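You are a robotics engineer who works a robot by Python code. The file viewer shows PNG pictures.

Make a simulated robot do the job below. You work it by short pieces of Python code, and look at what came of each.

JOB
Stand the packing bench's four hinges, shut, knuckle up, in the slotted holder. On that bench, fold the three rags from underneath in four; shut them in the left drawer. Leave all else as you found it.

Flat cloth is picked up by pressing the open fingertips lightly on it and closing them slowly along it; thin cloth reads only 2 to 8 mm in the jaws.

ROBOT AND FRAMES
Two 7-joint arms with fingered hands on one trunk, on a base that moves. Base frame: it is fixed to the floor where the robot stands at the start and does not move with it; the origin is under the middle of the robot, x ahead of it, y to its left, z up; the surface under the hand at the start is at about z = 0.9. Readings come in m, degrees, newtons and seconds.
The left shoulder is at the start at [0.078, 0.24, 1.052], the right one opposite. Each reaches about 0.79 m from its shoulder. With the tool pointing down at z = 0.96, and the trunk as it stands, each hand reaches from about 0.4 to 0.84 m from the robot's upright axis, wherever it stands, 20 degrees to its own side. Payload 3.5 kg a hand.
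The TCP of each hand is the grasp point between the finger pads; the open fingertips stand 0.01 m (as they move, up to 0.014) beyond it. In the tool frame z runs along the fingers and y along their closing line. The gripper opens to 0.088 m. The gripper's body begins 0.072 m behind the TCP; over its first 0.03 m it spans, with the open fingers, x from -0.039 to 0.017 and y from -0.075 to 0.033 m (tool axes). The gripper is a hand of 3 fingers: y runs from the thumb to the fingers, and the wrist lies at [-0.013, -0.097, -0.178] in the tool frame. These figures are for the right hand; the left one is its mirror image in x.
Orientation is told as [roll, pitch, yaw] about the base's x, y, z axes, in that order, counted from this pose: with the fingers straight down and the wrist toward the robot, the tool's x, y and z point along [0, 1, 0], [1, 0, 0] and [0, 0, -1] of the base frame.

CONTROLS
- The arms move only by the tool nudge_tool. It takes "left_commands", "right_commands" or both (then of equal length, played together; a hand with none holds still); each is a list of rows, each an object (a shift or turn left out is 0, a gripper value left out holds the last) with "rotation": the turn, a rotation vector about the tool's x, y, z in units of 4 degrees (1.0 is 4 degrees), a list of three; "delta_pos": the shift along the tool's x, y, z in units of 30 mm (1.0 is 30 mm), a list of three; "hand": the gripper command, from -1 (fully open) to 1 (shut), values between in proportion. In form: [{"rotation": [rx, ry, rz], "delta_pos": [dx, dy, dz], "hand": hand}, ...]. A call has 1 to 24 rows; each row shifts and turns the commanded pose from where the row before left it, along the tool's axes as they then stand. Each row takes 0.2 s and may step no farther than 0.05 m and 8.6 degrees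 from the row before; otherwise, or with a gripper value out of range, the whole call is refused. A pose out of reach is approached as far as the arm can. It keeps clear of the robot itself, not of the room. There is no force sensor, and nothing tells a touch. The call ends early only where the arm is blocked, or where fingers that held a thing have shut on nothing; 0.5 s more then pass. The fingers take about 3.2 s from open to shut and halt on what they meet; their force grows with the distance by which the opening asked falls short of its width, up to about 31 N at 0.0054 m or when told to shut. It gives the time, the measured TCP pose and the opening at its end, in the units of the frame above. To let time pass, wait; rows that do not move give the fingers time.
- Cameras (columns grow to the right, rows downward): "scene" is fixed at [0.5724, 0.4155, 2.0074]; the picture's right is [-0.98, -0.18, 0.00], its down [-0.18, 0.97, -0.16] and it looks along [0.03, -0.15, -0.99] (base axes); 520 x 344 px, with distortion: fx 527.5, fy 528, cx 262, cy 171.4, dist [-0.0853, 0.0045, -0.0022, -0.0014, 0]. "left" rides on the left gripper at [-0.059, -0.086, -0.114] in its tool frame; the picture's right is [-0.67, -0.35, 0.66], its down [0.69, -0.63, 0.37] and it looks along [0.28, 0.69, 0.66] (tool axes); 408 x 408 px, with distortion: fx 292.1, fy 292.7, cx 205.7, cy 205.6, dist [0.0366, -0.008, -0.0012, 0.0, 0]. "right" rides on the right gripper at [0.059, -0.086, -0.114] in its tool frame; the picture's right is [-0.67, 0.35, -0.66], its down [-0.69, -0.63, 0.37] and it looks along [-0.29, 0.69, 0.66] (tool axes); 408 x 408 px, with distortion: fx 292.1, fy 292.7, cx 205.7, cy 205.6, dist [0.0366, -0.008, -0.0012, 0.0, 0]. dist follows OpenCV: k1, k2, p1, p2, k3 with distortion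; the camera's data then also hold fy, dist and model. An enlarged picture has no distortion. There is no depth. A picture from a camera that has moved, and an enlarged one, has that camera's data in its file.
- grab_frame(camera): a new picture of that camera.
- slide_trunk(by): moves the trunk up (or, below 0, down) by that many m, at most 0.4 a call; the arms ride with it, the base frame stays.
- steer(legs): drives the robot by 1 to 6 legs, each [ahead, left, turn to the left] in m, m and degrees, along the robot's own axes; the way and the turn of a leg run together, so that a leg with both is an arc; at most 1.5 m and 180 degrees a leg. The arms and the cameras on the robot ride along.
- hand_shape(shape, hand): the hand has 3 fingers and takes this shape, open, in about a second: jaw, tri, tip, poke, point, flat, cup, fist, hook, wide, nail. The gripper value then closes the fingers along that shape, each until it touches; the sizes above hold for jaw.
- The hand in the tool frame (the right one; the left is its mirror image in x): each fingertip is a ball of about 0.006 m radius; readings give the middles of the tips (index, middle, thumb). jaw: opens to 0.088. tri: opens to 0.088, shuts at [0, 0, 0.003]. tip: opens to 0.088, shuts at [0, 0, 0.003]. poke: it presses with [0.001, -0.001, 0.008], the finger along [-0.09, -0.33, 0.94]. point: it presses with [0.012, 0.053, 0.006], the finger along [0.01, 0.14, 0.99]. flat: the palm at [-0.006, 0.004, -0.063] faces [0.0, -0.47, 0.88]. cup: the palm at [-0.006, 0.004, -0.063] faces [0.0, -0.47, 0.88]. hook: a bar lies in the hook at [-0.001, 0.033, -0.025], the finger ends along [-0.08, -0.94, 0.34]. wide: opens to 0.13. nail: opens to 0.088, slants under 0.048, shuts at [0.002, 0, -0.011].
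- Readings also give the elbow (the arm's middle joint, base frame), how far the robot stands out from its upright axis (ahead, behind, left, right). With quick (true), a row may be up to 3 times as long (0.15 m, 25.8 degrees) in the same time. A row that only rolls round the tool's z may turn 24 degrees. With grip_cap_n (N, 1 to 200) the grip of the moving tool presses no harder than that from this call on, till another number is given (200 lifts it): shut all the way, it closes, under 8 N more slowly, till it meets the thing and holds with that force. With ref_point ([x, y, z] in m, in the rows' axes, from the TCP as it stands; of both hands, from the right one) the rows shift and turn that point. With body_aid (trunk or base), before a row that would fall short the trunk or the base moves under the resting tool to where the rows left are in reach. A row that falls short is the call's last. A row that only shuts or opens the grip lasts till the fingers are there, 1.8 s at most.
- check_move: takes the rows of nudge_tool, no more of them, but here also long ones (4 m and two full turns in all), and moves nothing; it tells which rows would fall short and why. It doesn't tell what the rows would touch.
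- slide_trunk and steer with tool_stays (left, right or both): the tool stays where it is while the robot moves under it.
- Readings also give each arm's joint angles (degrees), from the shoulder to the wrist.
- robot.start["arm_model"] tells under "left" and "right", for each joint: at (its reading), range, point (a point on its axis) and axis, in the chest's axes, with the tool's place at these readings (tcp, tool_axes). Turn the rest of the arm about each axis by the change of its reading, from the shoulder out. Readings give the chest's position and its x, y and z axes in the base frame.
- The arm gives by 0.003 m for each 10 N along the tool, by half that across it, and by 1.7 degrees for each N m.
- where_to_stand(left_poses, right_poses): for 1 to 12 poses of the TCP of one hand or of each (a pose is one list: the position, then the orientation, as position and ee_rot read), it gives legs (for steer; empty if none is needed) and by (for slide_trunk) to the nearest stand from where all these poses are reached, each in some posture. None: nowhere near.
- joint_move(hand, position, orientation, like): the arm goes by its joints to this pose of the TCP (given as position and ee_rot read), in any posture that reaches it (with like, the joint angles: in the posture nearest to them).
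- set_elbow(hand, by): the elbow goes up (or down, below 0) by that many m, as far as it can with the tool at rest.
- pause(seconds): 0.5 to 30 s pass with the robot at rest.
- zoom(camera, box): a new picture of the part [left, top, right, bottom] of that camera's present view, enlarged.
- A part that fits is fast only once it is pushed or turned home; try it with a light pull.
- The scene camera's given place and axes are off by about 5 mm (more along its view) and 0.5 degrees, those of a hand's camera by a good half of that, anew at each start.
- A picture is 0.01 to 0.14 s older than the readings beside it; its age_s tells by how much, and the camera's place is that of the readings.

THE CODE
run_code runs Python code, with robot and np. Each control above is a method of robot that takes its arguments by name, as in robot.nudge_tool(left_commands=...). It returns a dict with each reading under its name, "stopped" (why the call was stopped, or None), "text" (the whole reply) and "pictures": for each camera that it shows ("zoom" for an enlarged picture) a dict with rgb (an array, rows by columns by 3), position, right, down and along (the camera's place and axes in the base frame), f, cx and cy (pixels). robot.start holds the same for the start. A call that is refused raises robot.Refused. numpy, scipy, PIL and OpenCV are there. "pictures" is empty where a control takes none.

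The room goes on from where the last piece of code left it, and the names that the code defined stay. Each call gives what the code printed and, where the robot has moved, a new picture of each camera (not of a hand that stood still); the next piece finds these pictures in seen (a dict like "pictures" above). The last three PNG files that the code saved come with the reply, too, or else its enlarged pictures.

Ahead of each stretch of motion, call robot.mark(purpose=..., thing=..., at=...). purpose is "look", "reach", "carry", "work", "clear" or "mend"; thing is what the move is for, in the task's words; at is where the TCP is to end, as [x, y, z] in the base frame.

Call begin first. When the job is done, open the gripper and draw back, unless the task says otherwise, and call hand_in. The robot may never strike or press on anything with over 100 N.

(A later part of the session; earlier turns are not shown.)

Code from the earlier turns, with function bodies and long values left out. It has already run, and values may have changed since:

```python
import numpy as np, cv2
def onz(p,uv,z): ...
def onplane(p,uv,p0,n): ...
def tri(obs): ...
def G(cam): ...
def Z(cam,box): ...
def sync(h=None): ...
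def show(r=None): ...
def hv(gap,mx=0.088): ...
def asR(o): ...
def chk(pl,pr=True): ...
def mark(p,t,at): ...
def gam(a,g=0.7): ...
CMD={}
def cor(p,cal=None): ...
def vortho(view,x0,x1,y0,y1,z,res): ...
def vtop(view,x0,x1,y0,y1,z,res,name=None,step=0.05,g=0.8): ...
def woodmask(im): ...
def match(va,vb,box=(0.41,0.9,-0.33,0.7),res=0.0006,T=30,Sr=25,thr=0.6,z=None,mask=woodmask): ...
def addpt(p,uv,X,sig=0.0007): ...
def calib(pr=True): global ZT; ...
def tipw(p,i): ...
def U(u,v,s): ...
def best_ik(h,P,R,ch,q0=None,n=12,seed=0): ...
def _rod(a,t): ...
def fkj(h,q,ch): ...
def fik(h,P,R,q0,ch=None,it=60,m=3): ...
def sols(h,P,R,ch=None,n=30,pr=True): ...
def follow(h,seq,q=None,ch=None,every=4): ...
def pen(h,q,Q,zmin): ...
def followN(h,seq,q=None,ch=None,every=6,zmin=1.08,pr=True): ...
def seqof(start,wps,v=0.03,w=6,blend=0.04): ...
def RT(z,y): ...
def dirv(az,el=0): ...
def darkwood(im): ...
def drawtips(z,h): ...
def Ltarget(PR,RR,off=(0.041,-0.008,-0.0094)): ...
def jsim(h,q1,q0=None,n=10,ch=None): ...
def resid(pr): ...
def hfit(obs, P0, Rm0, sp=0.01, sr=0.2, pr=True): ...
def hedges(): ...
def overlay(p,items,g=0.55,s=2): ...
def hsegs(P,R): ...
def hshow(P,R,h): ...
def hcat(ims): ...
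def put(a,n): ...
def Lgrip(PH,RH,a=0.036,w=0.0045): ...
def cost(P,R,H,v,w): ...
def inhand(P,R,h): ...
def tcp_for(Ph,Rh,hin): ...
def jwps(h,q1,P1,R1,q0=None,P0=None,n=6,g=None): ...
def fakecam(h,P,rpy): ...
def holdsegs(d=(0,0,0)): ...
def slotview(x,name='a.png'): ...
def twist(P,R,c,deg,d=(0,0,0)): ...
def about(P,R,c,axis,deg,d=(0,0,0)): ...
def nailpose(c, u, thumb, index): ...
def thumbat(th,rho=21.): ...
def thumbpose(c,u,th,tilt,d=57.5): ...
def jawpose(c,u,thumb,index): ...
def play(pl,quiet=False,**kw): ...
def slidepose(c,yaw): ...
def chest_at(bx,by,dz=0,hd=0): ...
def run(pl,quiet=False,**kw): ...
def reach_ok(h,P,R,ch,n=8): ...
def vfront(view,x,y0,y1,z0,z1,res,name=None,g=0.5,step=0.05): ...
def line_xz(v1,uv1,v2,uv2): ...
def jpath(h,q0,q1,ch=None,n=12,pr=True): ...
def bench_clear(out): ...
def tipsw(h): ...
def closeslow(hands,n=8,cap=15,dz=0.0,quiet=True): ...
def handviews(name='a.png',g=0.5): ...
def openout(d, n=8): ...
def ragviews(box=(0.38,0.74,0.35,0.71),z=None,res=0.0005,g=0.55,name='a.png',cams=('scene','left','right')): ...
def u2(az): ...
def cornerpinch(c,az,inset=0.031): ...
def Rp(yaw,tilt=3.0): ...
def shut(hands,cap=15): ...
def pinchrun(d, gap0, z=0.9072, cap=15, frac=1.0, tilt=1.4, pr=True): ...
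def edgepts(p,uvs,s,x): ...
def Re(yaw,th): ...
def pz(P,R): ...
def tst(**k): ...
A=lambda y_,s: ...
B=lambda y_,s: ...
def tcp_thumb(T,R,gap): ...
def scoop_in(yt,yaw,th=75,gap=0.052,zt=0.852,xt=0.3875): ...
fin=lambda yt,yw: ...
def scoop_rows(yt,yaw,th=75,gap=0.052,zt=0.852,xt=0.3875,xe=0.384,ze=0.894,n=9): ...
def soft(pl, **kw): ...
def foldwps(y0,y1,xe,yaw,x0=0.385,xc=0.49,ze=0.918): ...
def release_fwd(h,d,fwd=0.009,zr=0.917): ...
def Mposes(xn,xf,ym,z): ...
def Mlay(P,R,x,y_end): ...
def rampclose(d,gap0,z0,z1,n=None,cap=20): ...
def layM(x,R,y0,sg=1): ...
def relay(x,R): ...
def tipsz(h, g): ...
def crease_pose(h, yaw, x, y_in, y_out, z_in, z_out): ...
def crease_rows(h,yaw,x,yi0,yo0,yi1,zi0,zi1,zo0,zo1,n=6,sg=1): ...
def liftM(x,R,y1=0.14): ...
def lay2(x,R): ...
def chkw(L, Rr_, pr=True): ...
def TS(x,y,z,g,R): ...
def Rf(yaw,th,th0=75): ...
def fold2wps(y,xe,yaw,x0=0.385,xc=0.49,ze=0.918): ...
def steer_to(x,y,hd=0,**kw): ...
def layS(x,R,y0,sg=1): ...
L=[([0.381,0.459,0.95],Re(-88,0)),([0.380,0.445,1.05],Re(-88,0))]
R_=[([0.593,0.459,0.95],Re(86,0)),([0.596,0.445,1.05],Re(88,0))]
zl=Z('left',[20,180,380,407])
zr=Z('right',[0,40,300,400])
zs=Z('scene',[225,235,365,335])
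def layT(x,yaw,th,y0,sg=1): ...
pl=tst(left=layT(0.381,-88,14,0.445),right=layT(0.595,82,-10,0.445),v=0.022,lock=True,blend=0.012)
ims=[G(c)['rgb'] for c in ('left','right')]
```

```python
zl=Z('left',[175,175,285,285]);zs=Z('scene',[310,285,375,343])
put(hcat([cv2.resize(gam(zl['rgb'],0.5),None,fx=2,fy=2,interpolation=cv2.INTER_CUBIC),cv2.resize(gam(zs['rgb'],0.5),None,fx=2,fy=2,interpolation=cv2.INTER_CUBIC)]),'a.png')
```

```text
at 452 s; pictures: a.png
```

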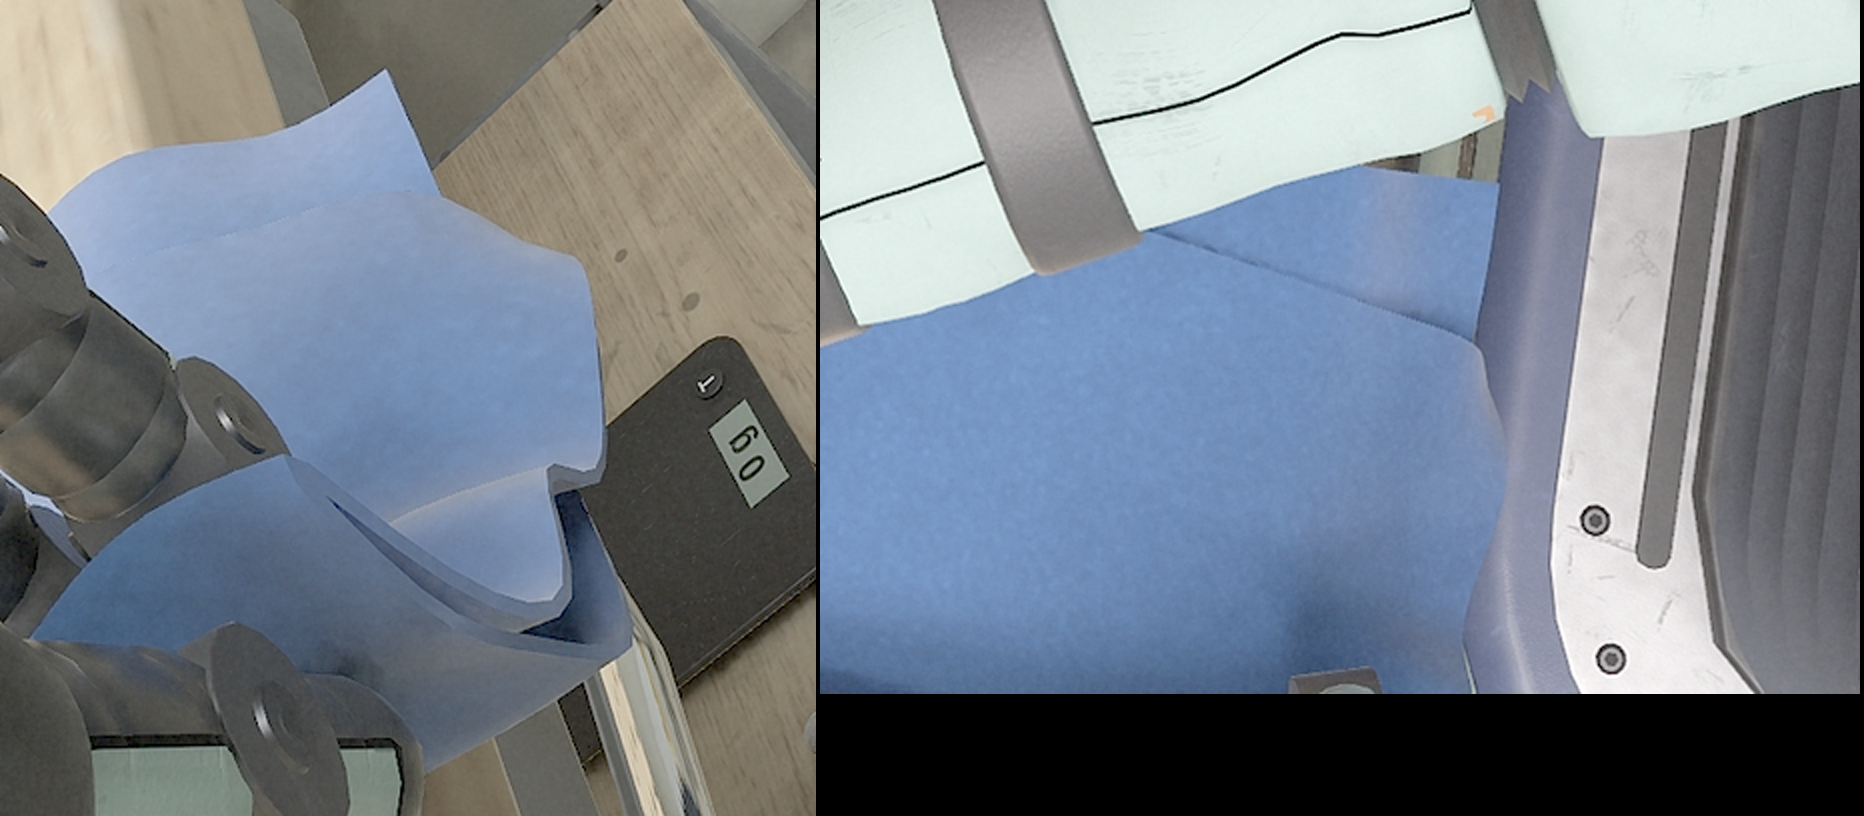

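```python
sync();show()
print('under corner',tri([(cor(zl),U(385,70,2)),(cor(zs),U(1498-820,183,2))]))
print('top bend',tri([(cor(zl),U(425,193,2)),(cor(zs),U(1476-820,343,2))]))
for uv in [(1490,390),(1503,440),(1505,480)]:
    print('top corner?',tri([(cor(zl),U(583,262,2)),(cor(zs),U(uv[0]-820,uv[1],2))]))
def plen(uvs,x):
    P=np.array([onplane(cor(zl),U(*uv,2),[xx,0,0],[1,0,0]) for uv,xx in zip(uvs,np.broadcast_to(x,len(uvs)))]);return P.round(3),np.linalg.norm(np.diff(P,axis=0),axis=1).sum()
print(plen([(288,455),(400,555),(480,605),(530,620),(566,595),(560,520),(552,470),(600,470),(600,370),(583,262)],0.366))
print(plen([(288,455),(400,575),(500,640),(600,655),(630,635),(620,580),(580,495),(440,195),(385,70)],0.367))
print(onz(cor(zs),U(1150-820,235,2),0.904),onz(cor(zs),U(1370-820,168,2),0.902))
```

```text
t 451.7 stopped: None base [0.0169, 0.5078, 0.6] trunk [-0.301, 0.153]
  left [0.3803, 0.5843, 0.9182] [0.0, -13.9, -87.9] gap 0.0 jaw q [20.2, 28.5, -22.2, 114.0, 100.6, -93.2, -17.1] elb [0.164, 0.877, 0.975] | off mm [0. 0. 0.] deg 0.0
  right [0.5926, 0.5832, 0.9177] [-0.2, 10.0, 81.7] gap 0.0041 jaw q [81.7, -6.0, -25.4, 12.5, 81.0, -79.4, -36.7] elb [0.338, 0.397, 1.172] | off mm [0. 0. 0.] deg 0.0
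under corner (array([0.36772819, 0.48135818, 0.88489305]), [0.0007798843582998862, 0.0007798843582998425])
top bend (array([0.36802614, 0.5093286 , 0.88720417]), [0.0008511038788493436, 0.0008511038788494771])
top corner? (array([0.36142665, 0.51797935, 0.87347792]), [0.00044684978081932654, 0.0004468497808192553])
top corner? (array([0.35917262, 0.52566185, 0.87939188]), [0.0006235936173323499, 0.0006235936173322062])
top corner? (array([0.35811672, 0.53177408, 0.8837968 ]), [4.079907059617994e-05, 4.0799070596249685e-05])
(array([[0.366, 0.585, 0.929],
       [0.366, 0.589, 0.919],
       [0.366, 0.589, 0.911],
       [0.366, 0.586, 0.905],
       [0.366, 0.579, 0.898],
       [0.366, 0.568, 0.894],
       [0.366, 0.56 , 0.892],
       [0.366, 0.553, 0.882],
       [0.366, 0.53 , 0.872],
       [0.366, 0.503, 0.862]]), np.float64(0.12107995129464308))
(array([[0.367, 0.583, 0.927],
       [0.367, 0.589, 0.918],
       [0.367, 0.589, 0.908],
       [0.367, 0.583, 0.895],
       [0.367, 0.577, 0.888],
       [0.367, 0.569, 0.886],
       [0.367, 0.559, 0.886],
       [0.367, 0.513, 0.888],
       [0.367, 0.487, 0.888]]), np.float64(0.13458697248795526))
[0.4292396 0.4993479 0.904    ] [0.39267404 0.48147906 0.902     ]
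at 452 s; pictures: none, as the robot has not moved
```

```python
P,R=CMD['right'];s=[]
for a,g_,dz,f in [(0.0,0.004,-0.001,0.15),(0.003,0.014,-0.001,0.3),(0.007,0.02,-0.001,0.45),(0.012,0.024,0,0.6),(0.02,0.026,0,0.75),(0.028,0.026,0.001,0.9),(0.034,0.026,0.008,1),(0.035,0.028,0.025,1)]:
    s.append((P+[0,a,dz],Re(82-10*f,-10+14*f),hv(g_) if g_>0.005 else 1.0))
print(chk({'right':s},False)['text'][:80])
mark('mend','blue rag',s[-1][0])
r=soft({'right':s})
RS=Re(58,72)
Rw=[([0.57,0.59,0.975],Re(68,5),hv(0.035)),([0.46,0.45,0.99],Re(62,20),hv(0.04)),([0.355,0.425,0.955],Re(58,52),hv(0.045)),(tcp_thumb([0.330,0.445,0.893],RS,0.045),RS)]
Lw=[([0.381,0.584,0.9183],Re(-88,14)),([0.386,0.562,0.96],Re(-88,8)),([0.392,0.538,1.003],Re(-88,0))]
plr=tst(right=Rw,v=0.035,w=7)
run(plr)
pl=tst(left=Lw[1:],v=0.02)
r=soft(pl)
ims=[G(c)['rgb'] for c in ('left','right')]
put(hcat([cv2.resize(gam(i,0.5),None,fx=2,fy=2) for i in ims]),'a.png')
zs=Z('scene',[215,245,385,343]);put(cv2.resize(gam(zs['rgb'],0.6),None,fx=2,fy=2),'b.png')
```

```text
every row is in reach
right fingertips at the last pose, as now bent (base frame
right gap 0.0283 tips [[4.9, 20.5, 2.5], [-9.4, 20.1, 2.8], [0.3, -20.3, 2.2]] [0.593  0.6178 0.9442] off [ 0.4 -0.4  1.5] q [67.5, -0.1, -27.4, 43.9, 78.2, -75.2, -18.3]
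16 every row is in reach
t 458.3 stopped: None base [0.0169, 0.5078, 0.6] trunk [-0.301, 0.153]
  left [0.3804, 0.583, 0.9184] [0.0, -13.9, -87.9] gap 0.0 jaw q [20.5, 28.5, -22.2, 113.6, 100.8, -93.3, -17.1] elb [0.166, 0.876, 0.975] | off mm [ 0.1 -1.3  0.2] deg 0.0
  right [0.3344, 0.449, 0.9225] [0.9, -72.0, 57.4] gap 0.0439 jaw q [-18.1, 8.1, -11.4, 108.0, 138.9, -63.6, -92.8] elb [-0.041, 0.234, 0.937] | off mm [ 0.8 -1.8  1.4] deg 0.4
7 every row is in reach
left gap 0.0 tips [[-3.7, 3.5, 4.3], [11.1, -0.4, 3.6], [0.9, -9.1, 3.6]] [0.3919 0.5369 1.0035] off [-0.1 -1.1  0.5] q [45.7, 30.4, -34.6, 115.8, 103.9, -103.9, 14.3]
at 460 s; pictures: scene, right, left, a.png, b.png
```

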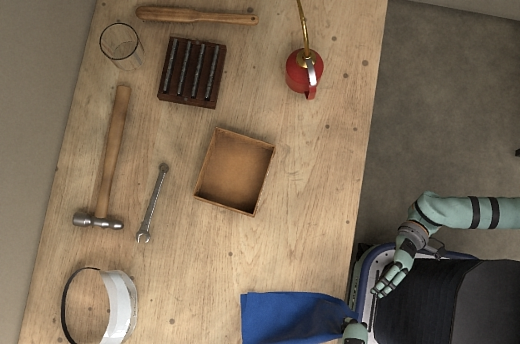

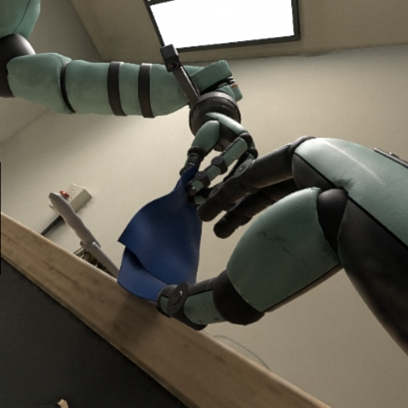

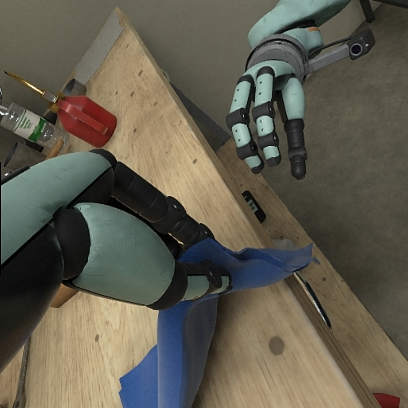

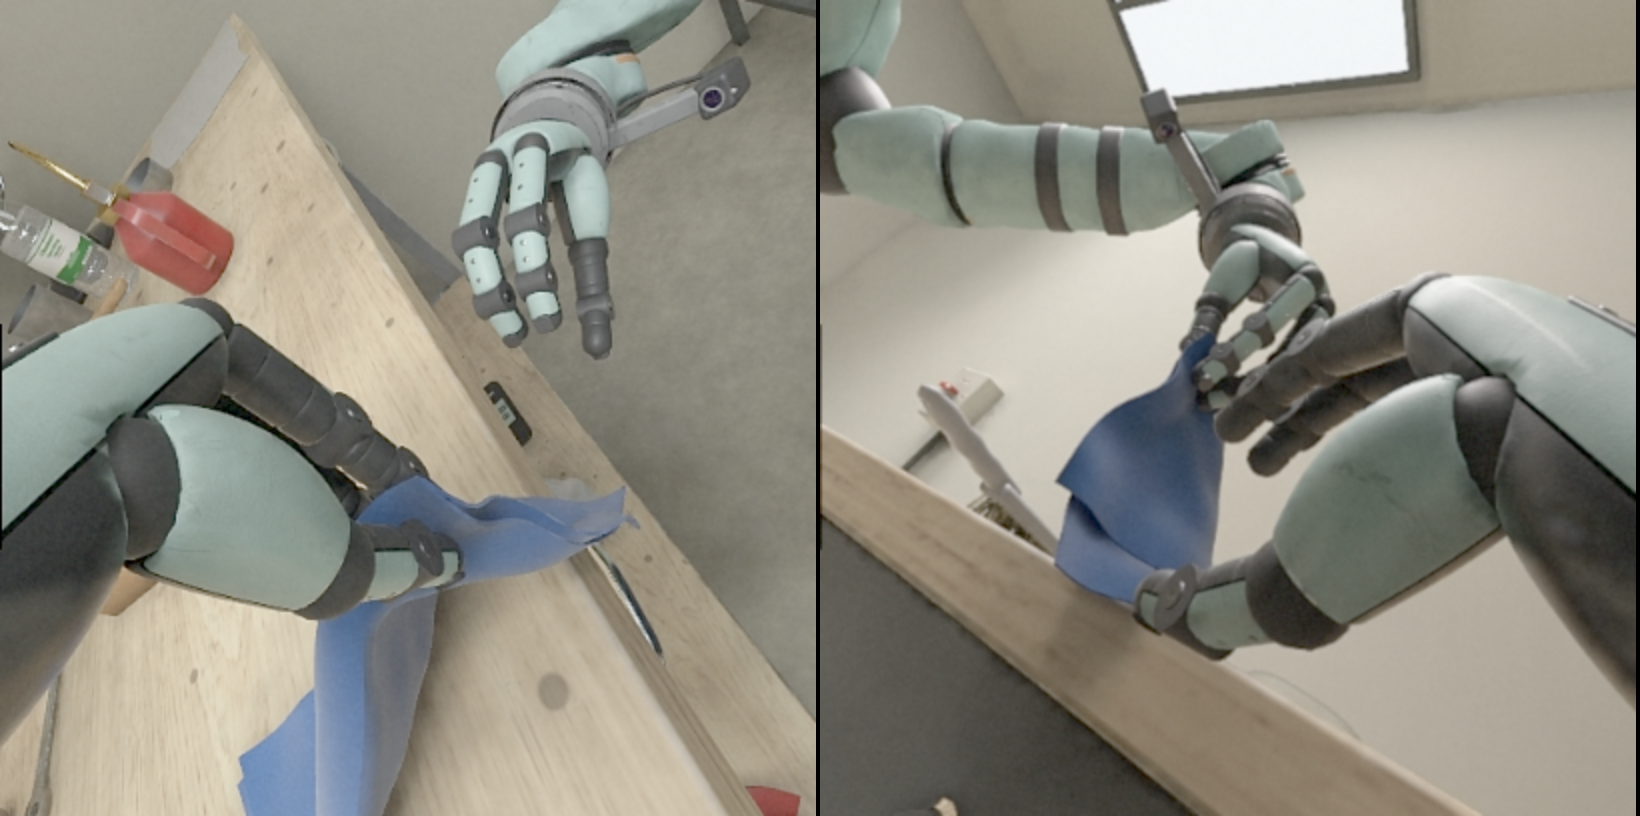

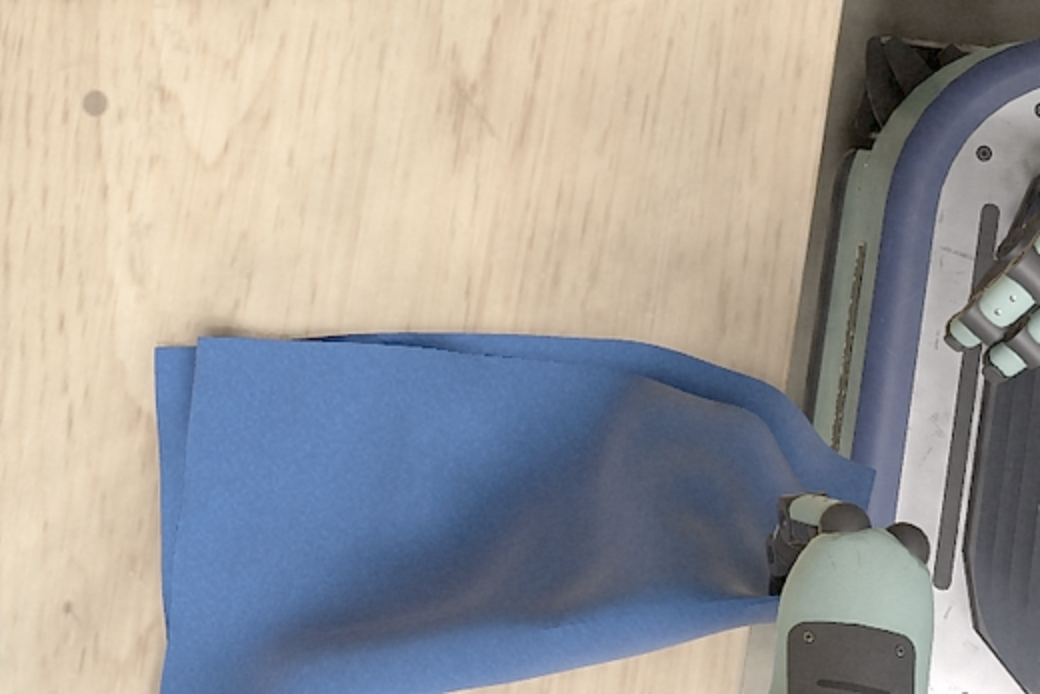

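```python
zl=Z('left',[230,215,330,315]);zr=Z('right',[95,185,225,315])
put(hcat([cv2.resize(gam(z['rgb'],0.45),None,fx=2,fy=2,interpolation=cv2.INTER_CUBIC) for z in (zl,zr)]),'a.png')
pl_,pr_=G('left'),G('right')
print(tri([(cor(pr_),(119,241)),(cor(pl_),(624/2,488/2))]),tri([(cor(pr_),(119,283)),(cor(zs),U(875,470,2))]),tri([(cor(pr_),(119,283)),(cor(pl_),(638/2,524/2))]))
```

```text
(array([0.35579359, 0.52247044, 0.91690001]), [0.002846948322988215, 0.0028469483229882383]) (array([0.36015362, 0.50580839, 0.89292546]), [0.0006809131822795182, 0.000680913182279505]) (array([0.36866847, 0.51872505, 0.89243428]), [0.004486402846091367, 0.004486402846091317])
at 460 s; pictures: a.png
```

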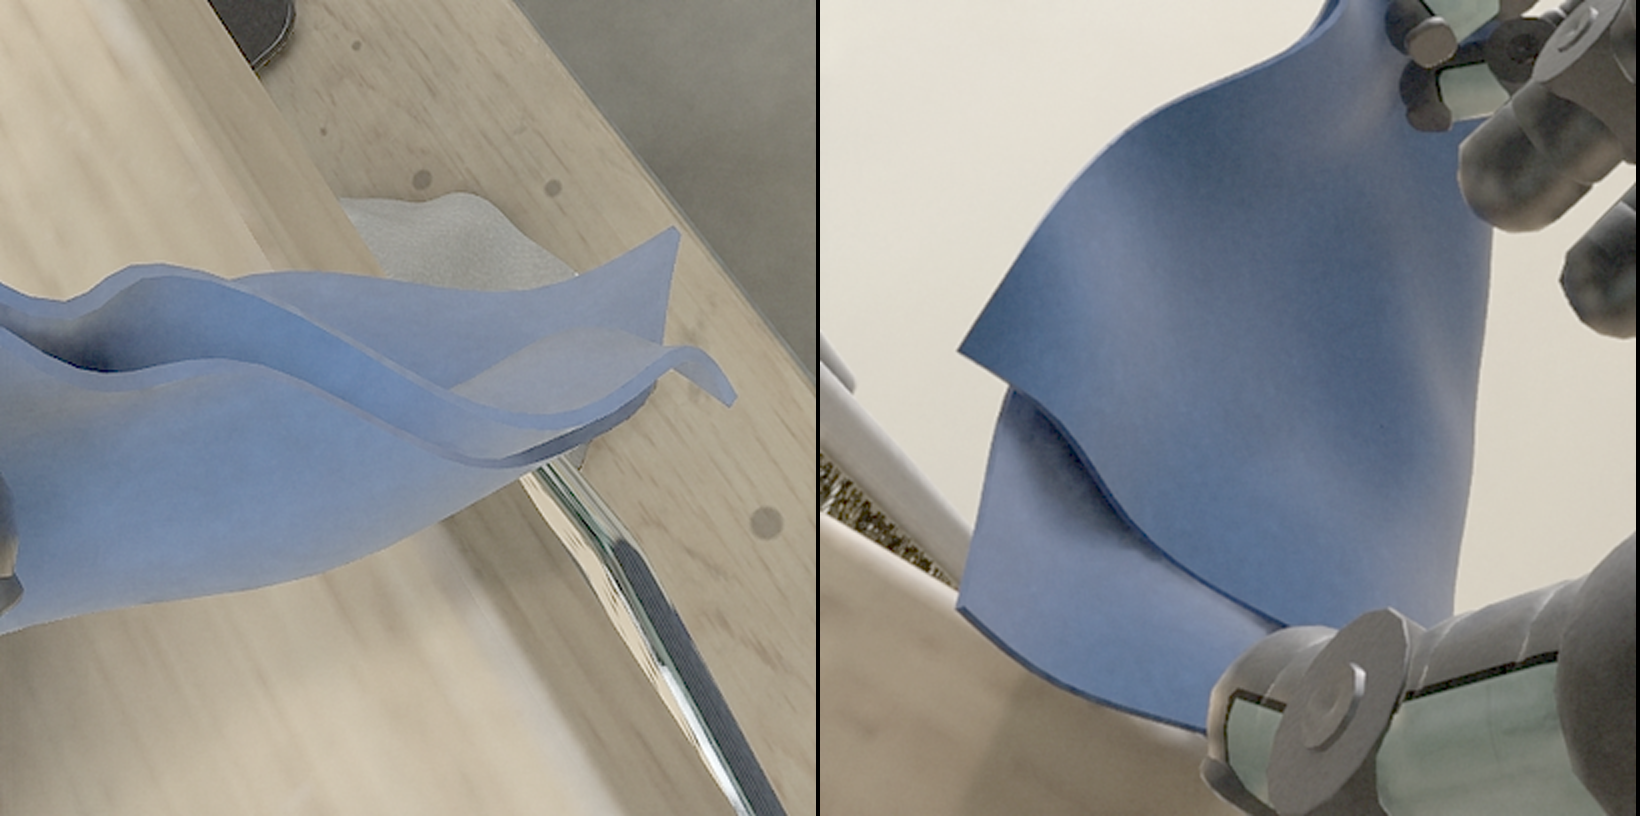

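```python
S_=tri([(cor(zl),U(735,403,2)),(cor(zr),U(138,349,2))]);print('short',S_)
print('long',tri([(cor(zl),U(678,230,2)),(cor(zr),U(138,607,2))]))
def epi(pa,uva,pb,poly):
    best=None
    poly=np.array(poly,float);pts=np.vstack([np.linspace(poly[i],poly[i+1],30) for i in range(len(poly)-1)])
    for uv in pts:
        X,e=tri([(pa,uva),(pb,U(uv[0],uv[1],2))])
        if best is None or e[0]<best[1]: best=(X.round(4),round(e[0],5))
    return best
endedge_r=[(138,349),(170,300),(215,232),(260,175),(310,130),(380,92),(460,58),(505,10)]
for uv in [(690,350),(640,375),(570,418),(490,412),(400,360),(280,292)]: print('end edge',epi(cor(zl),U(*uv,2),cor(zr),endedge_r))
for uv in [(190,385),(240,430),(290,500),(340,555),(420,605)]:
    print('bottom edge',[onplane(cor(zr),U(*uv,2),[0,y,0],[0,1,0]).round(3).tolist() for y in (0.52,0.51,0.50)])
print(onz(cor(zs),U(795,465,2),0.915),onz(cor(zs),U(750,410,2),0.912),onz(cor(zs),U(650,377,2),0.907));print(tipsw('right'))
```

```text
short (array([0.36186746, 0.53546925, 0.9178094 ]), [0.00015417454894738145, 0.00015417454894737508])
long (array([0.36052737, 0.50753359, 0.89280152]), [0.00011998631044709194, 0.00011998631044706263])
end edge (array([0.3599, 0.5355, 0.9306]), 0.0)
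end edge (array([0.3623, 0.5394, 0.9407]), 0.0)
end edge (array([0.3662, 0.5436, 0.9508]), 4e-05)
end edge (array([0.3686, 0.5438, 0.9597]), 3e-05)
end edge (array([0.3699, 0.5406, 0.9672]), 6e-05)
end edge (array([0.3719, 0.536 , 0.9762]), 8e-05)
bottom edge [[0.358, 0.52, 0.915], [0.349, 0.51, 0.913], [0.339, 0.5, 0.91]]
bottom edge [[0.368, 0.52, 0.916], [0.359, 0.51, 0.914], [0.349, 0.5, 0.911]]
bottom edge [[0.383, 0.52, 0.915], [0.372, 0.51, 0.913], [0.361, 0.5, 0.91]]
bottom edge [[0.396, 0.52, 0.915], [0.384, 0.51, 0.913], [0.373, 0.5, 0.91]]
bottom edge [[0.416, 0.52, 0.919], [0.403, 0.51, 0.916], [0.39, 0.5, 0.913]]
[0.39025721 0.50751166 0.915     ] [0.40715399 0.49275198 0.912     ] [0.4410143  0.48824718 0.907     ]
[[0.33621101 0.46051735 0.94869001]
 [0.34991675 0.4534113  0.94791754]
 [0.33071319 0.44243667 0.89466934]]
at 460 s; pictures: none, as the robot has not moved
```

```python
for yaw in (58,48):
    u=np.array([np.cos(np.radians(yaw)),np.sin(np.radians(yaw)),0]);C=np.array([0.369,0.531,0])
    def T_(a,z,g,th): p=C+u*a;return (tcp_thumb([p[0],p[1],z],Re(yaw,th),g),Re(yaw,th),hv(g))
    wp=[T_(-0.04,0.904,0.045,96),T_(0.0,0.906,0.045,101),T_(0.013,0.907,0.045,101),T_(0.013,0.918,0.042,100),T_(0.0,0.930,0.036,92),T_(-0.012,0.936,0.03,84)]
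    print(yaw,end=' ');pl=tst(right=wp,v=0.012,w=6,blend=0.005)
    q,e,mm,j,tr=followN('right',pl['right'],zmin=0.8,every=5)
```

```text
58 13 right hand would fall short: row 7, 8 (row 7: the arm would meet the robot's body; short by 0.012 m and 2.0 degrees; another posture of the arm reaches the last pose; with body_aid the robot looks for a place from which the rows are in reach)
    4 [-10. -12.  -4.  84. 159. -95. -99.] err 0.0 elb [0.01 0.33 0.93] wr [0.27 0.35 0.82]
    9 [  -6.  -15.   -6.   82.  155.  -90. -102.] err 0.0 elb [0.03 0.35 0.93] wr [0.29 0.39 0.83]
    12 [ -11.   -2.  -16.   99.  144.  -65. -103.] err 0.0 elb [-0.    0.29  0.93] wr [0.27 0.36 0.88]
48 14 right hand would fall short: row 6, 7, 8, 9 (row 6: the arm would meet the robot's body; short by 0.007 m and 1.0 degrees; another posture of the arm reaches the last pose; with body_aid the robot looks for a place from which the rows are in reach)
    4 [ -17.  -15.   -6.   89.  157.  -90. -108.] err 0.0 elb [-0.02  0.35  0.94] wr [0.24 0.36 0.82]
    9 [  -8.  -20.   -4.   78.  159.  -94. -112.] err 0.0 elb [0.02 0.37 0.94] wr [0.28 0.41 0.81]
    13 [ -17.   -5.  -19.  102.  144.  -58. -115.] err 0.0 elb [-0.03  0.31  0.93] wr [0.25 0.37 0.88]
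at 460 s; pictures: scene
```

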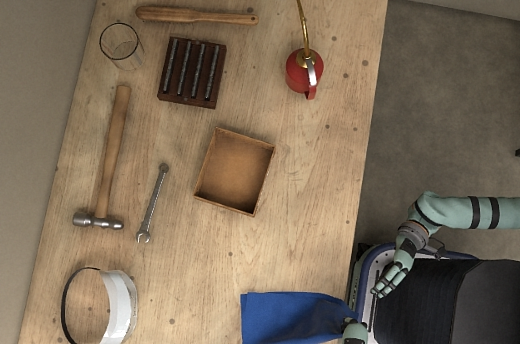

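```python
yaw=58;u=np.array([np.cos(np.radians(yaw)),np.sin(np.radians(yaw)),0]);C=np.array([0.367,0.506,0])
def T_(a,z,g,th): p=C+u*a;return (tcp_thumb([p[0],p[1],z],Re(yaw,th),g),Re(yaw,th),hv(g))
pl=tst(left=[([0.390,0.512,1.003],Re(-88,0))],right=[T_(-0.045,0.904,0.045,97)],v=0.012,w=6)
mark('mend','blue rag',pl['right'][-1][0])
r=soft(pl)
zl=Z('left',[230,190,350,310]);zr=Z('right',[80,160,240,320])
put(hcat([cv2.resize(gam(z['rgb'],0.45),None,fx=2,fy=2,interpolation=cv2.INTER_CUBIC) for z in (zl,zr)]),'a.png')
```

```text
6 every row is in reach
left gap 0.0 tips [[-3.7, 3.5, 4.3], [11.1, -0.4, 3.6], [0.9, -9.1, 3.6]] [0.3901 0.5109 1.0038] off [ 0.1 -1.1  0.8] q [47.6, 26.4, -36.7, 114.0, 101.1, -104.1, 16.6]
right gap 0.0439 tips [[4.8, 28.1, 2.4], [-10.6, 27.8, 3.7], [-0.3, -28.9, 1.8]] [0.341  0.4615 0.9338] off [ 0.9 -1.5  1.4] q [-11.7, -6.8, -3.7, 87.4, 164.1, -96.1, -96.0]
at 462 s; pictures: scene, right, left, a.png
```

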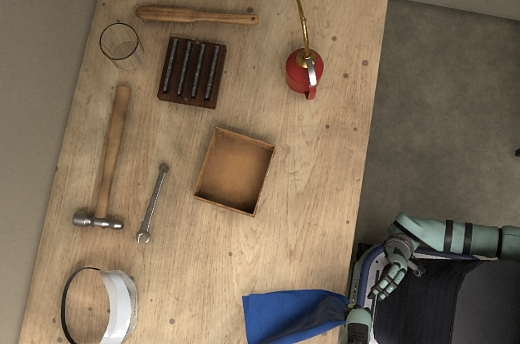

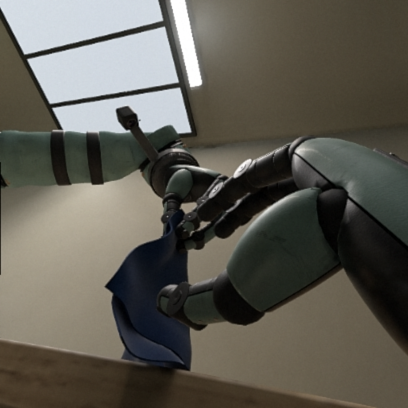

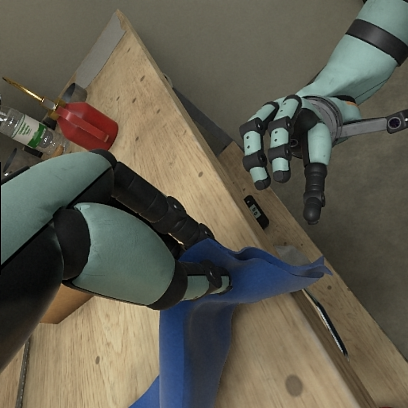

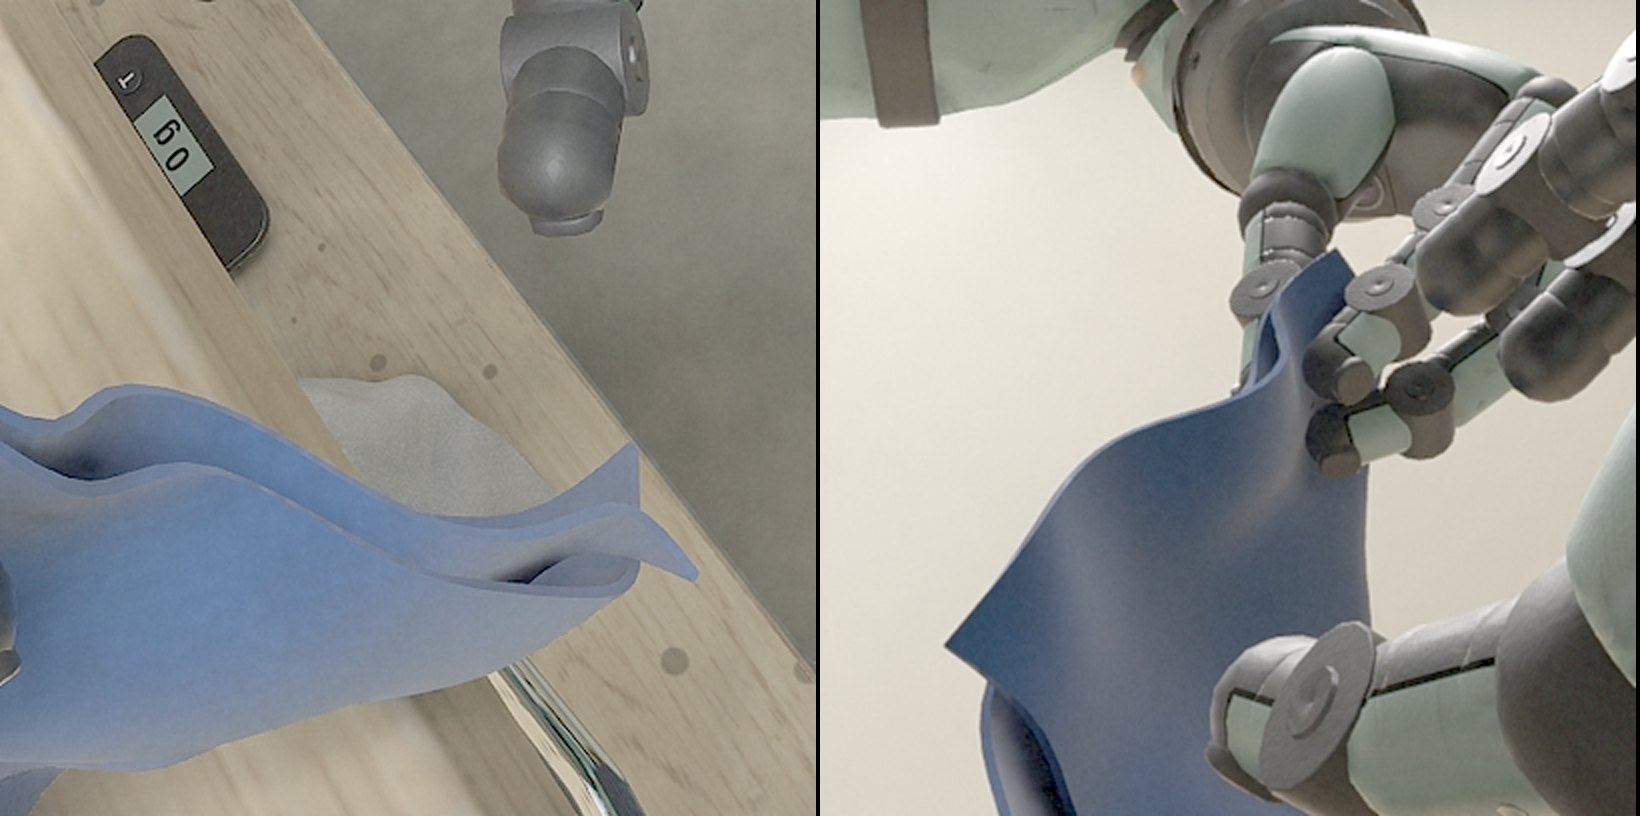

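```python
print('short',tri([(cor(zl),U(697,578,2)),(cor(zr),U(945-820,645,2))]))
zr2=Z('right',[90,270,200,380]);zs=Z('scene',[300,270,385,330])
put(hcat([cv2.resize(gam(zr2['rgb'],0.45),None,fx=2,fy=2,interpolation=cv2.INTER_CUBIC),cv2.resize(gam(zs['rgb'],0.5),None,fx=2,fy=2)]),'a.png');print(tipsw('right'))
```

```text
short (array([0.35749837, 0.52010249, 0.91946205]), [0.0004003394442119206, 0.00040033944421182384])
[[0.33653933 0.46309988 0.96201264]
 [0.35032827 0.45611768 0.96178042]
 [0.34388046 0.46589706 0.90532354]]
at 462 s; pictures: a.png
```

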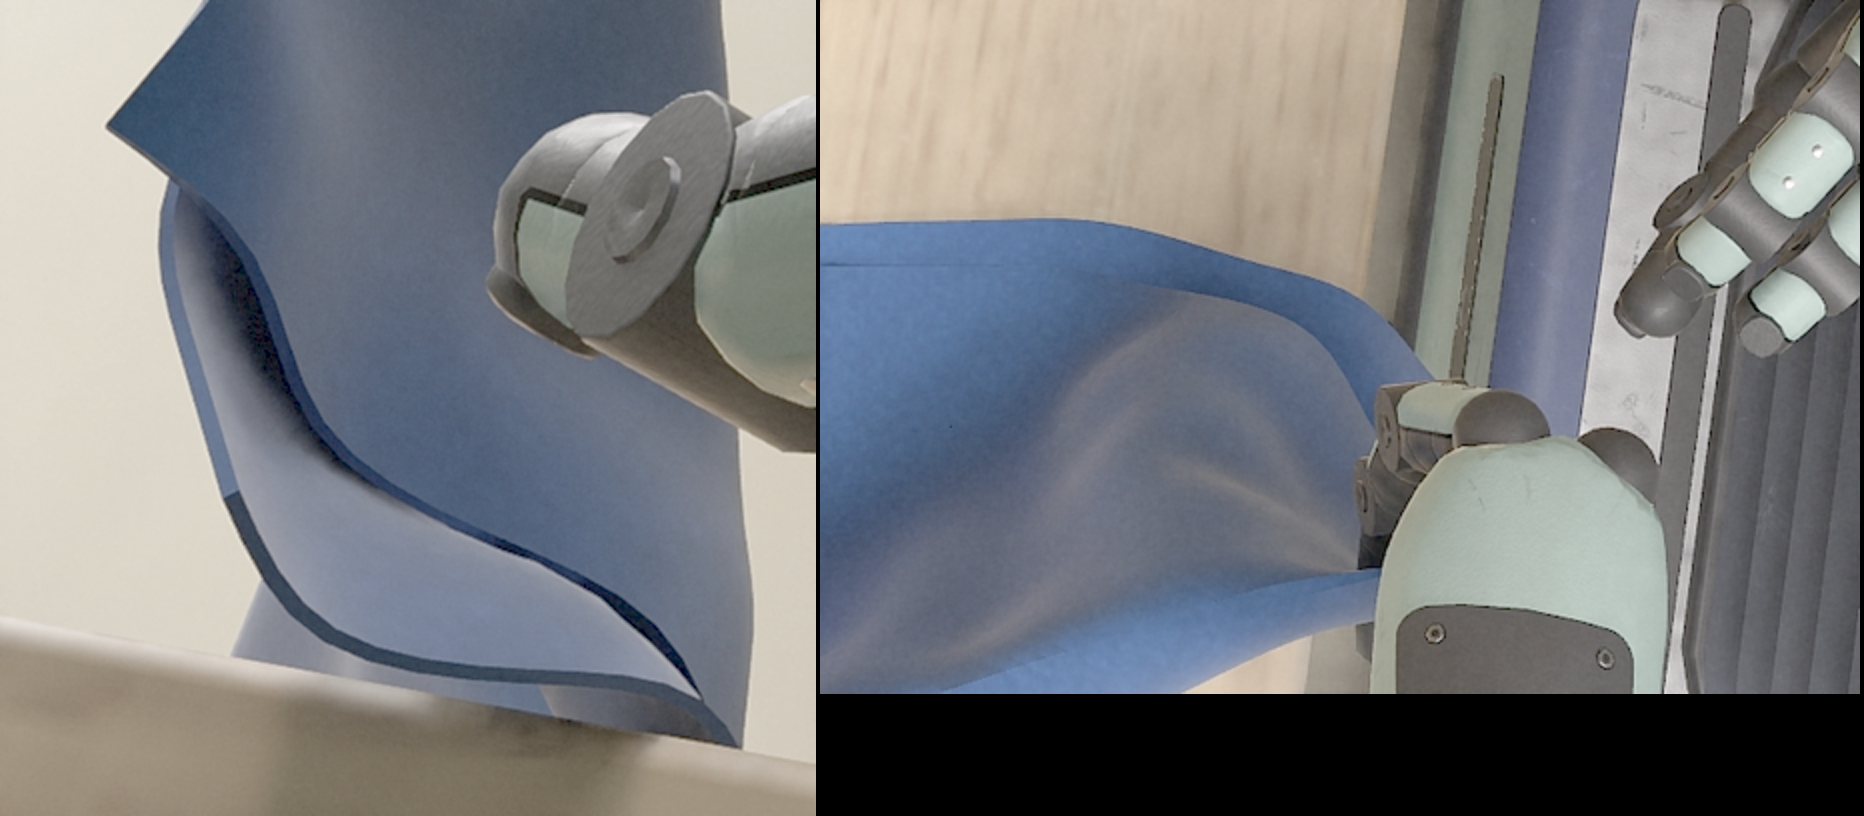

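```python
C=np.array([0.3645,0.5185,0])
wp=[T_(-0.03,0.907,0.045,99),T_(0.0,0.908,0.045,101),T_(0.012,0.909,0.044,101),T_(0.012,0.920,0.04,100),T_(0.002,0.931,0.035,93),T_(-0.006,0.936,0.03,86)]
pl=tst(right=wp,v=0.009,w=5,blend=0.004)
```

```text
13 right hand would fall short: row 4, 5, 6, 7 (row 4: the arm would meet the robot's body; short by 0.008 m and 1.0 degrees; another posture of the arm reaches the last pose; with body_aid the robot looks for a place from which the rows are in reach)
at 462 s; pictures: scene
```

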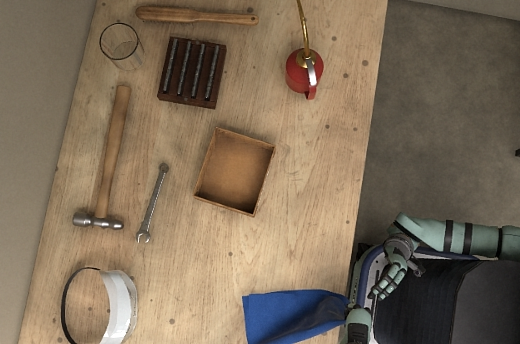

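```python
for yw,th in [(58,97),(58,94),(64,97),(64,100),(68,97)]:
    yaw=yw;u=np.array([np.cos(np.radians(yaw)),np.sin(np.radians(yaw)),0])
    wp=[T_(-0.03,0.907,0.045,th),T_(0.0,0.908,0.045,th),T_(0.012,0.909,0.044,th),T_(0.012,0.920,0.04,th),T_(0.002,0.931,0.035,th-6),T_(-0.006,0.936,0.03,86)]
    print(yw,th,end=' ');pl=tst(right=wp,v=0.009,w=5,blend=0.004)
```

```text
58 97 12 every row is in reach
58 94 12 every row is in reach
64 97 12 every row is in reach
64 100 13 right hand would fall short: row 3, 4 (row 3: the arm would meet the robot's body; short by 0.007 m and 2.0 degrees; another posture of the arm reaches the last pose; with body_aid the robot looks for a place from which the rows are in reach)
68 97 12 every row is in reach
at 462 s; pictures: scene
```

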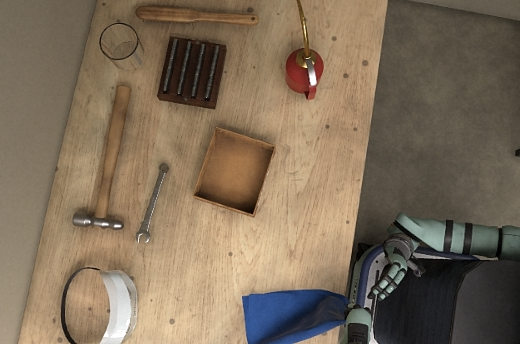

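```python
yaw=58;th=97;u=np.array([np.cos(np.radians(yaw)),np.sin(np.radians(yaw)),0])
wp=[T_(-0.03,0.907,0.045,th),T_(0.0,0.908,0.045,th),T_(0.012,0.909,0.044,th),T_(0.012,0.920,0.04,th),T_(0.002,0.931,0.035,th-6),T_(-0.006,0.936,0.03,86)]
pl=tst(right=wp,v=0.009,w=5,blend=0.004)
mark('mend','blue rag',pl['right'][-1][0])
r=soft(pl)
zl=Z('left',[220,180,360,320]);zr=Z('right',[80,180,260,360])
put(hcat([cv2.resize(gam(z['rgb'],0.45),None,fx=2,fy=2,interpolation=cv2.INTER_CUBIC) for z in (zl,zr)]),'a.png')
```

```text
12 every row is in reach
right gap 0.0253 tips [[4.4, 19.6, 3.4], [-8.3, 19.7, 3.0], [0.4, -20.4, 3.4]] [0.3617 0.5114 0.9583] off [ 0.8 -1.4  0.8] q [-10.2, 2.0, -18.7, 99.3, 151.5, -63.8, -107.5]
at 465 s; pictures: scene, right, a.png
```

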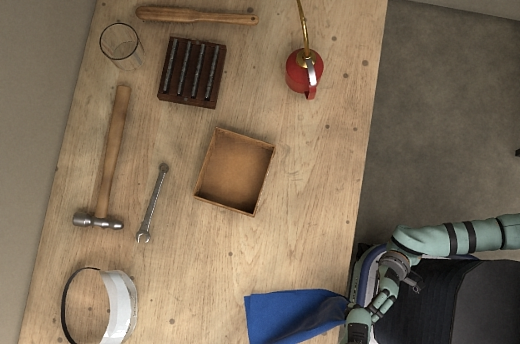

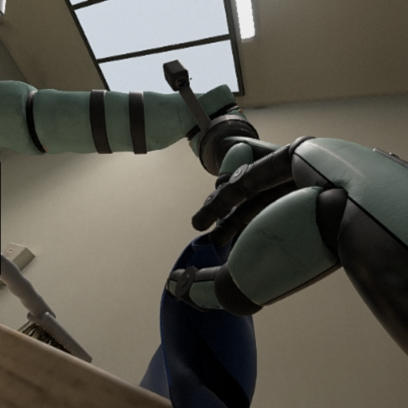

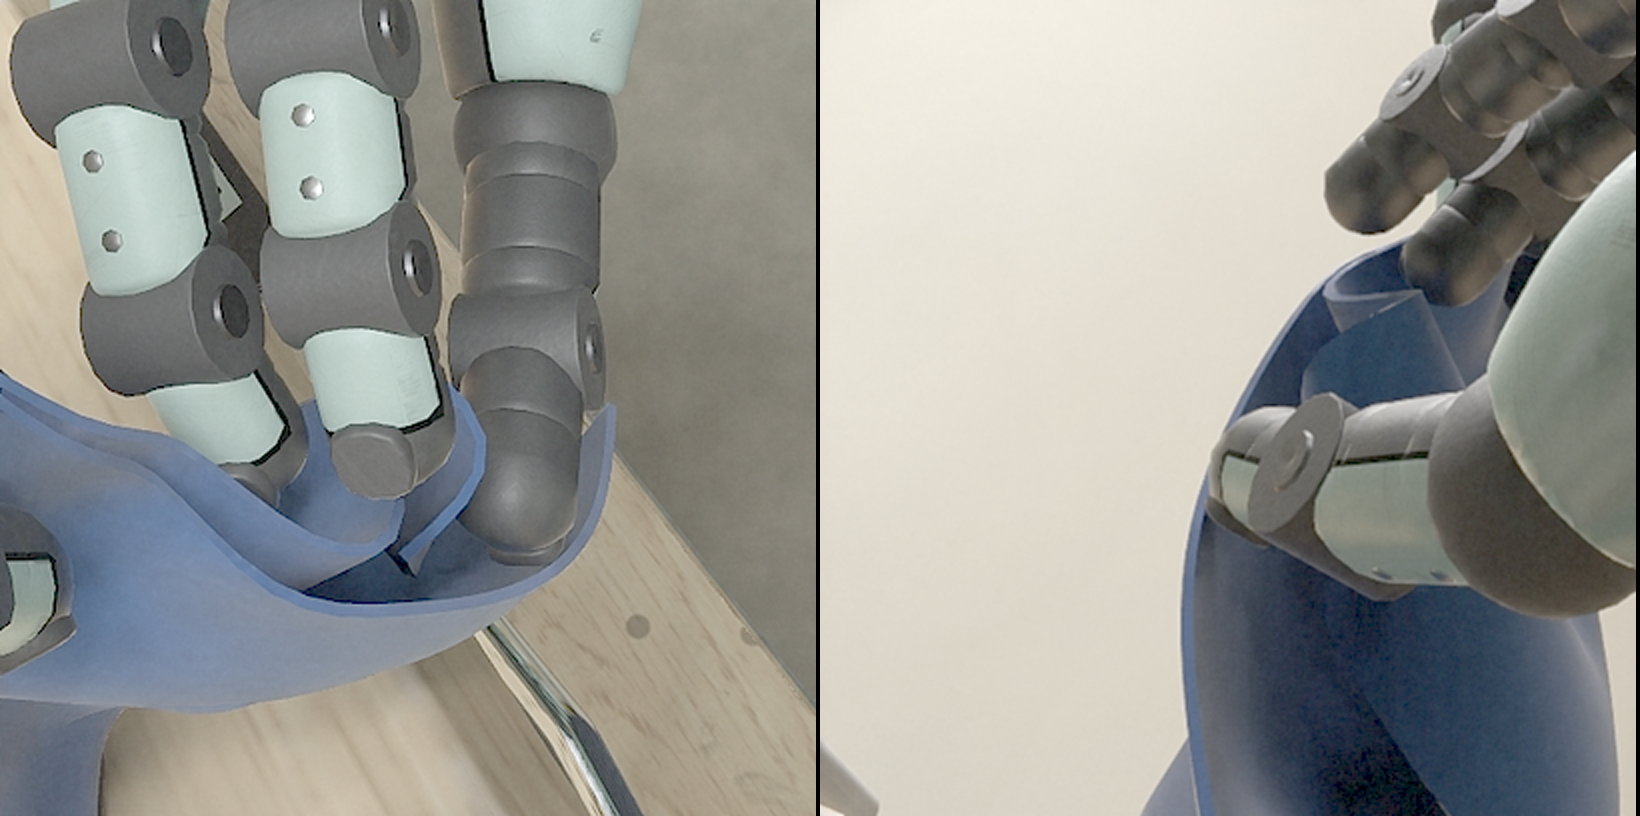

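```python
s=[]
for g_,a in ((0.022,-0.006),(0.016,-0.006),(0.010,-0.006)): s.append(T_(a,0.937,g_,84))
s.append((T_(-0.006,0.937,0.004,84)[0],Re(yaw,84),1.0));s=[(p+[0.002,-0.001,0],R,h) for p,R,h in s];s+=[s[-1]]*2
r=soft({'right':s},grip_cap_n=15)
zl=Z('left',[220,180,360,320]);zr=Z('right',[110,180,270,340])
put(hcat([cv2.resize(gam(z['rgb'],0.45),None,fx=2,fy=2,interpolation=cv2.INTER_CUBIC) for z in (zl,zr)]),'a.png')
```

```text
right gap 0.0 tips [[5.9, 4.5, 4.4], [-10.5, 5.8, 4.9], [0.4, -8.6, 3.6]] [0.3639 0.5099 0.9476] off [ 1.3 -1.4  2.1] q [-9.9, 2.4, -18.4, 98.3, 150.6, -63.3, -107.2]
at 466 s; pictures: scene, right, a.png
```

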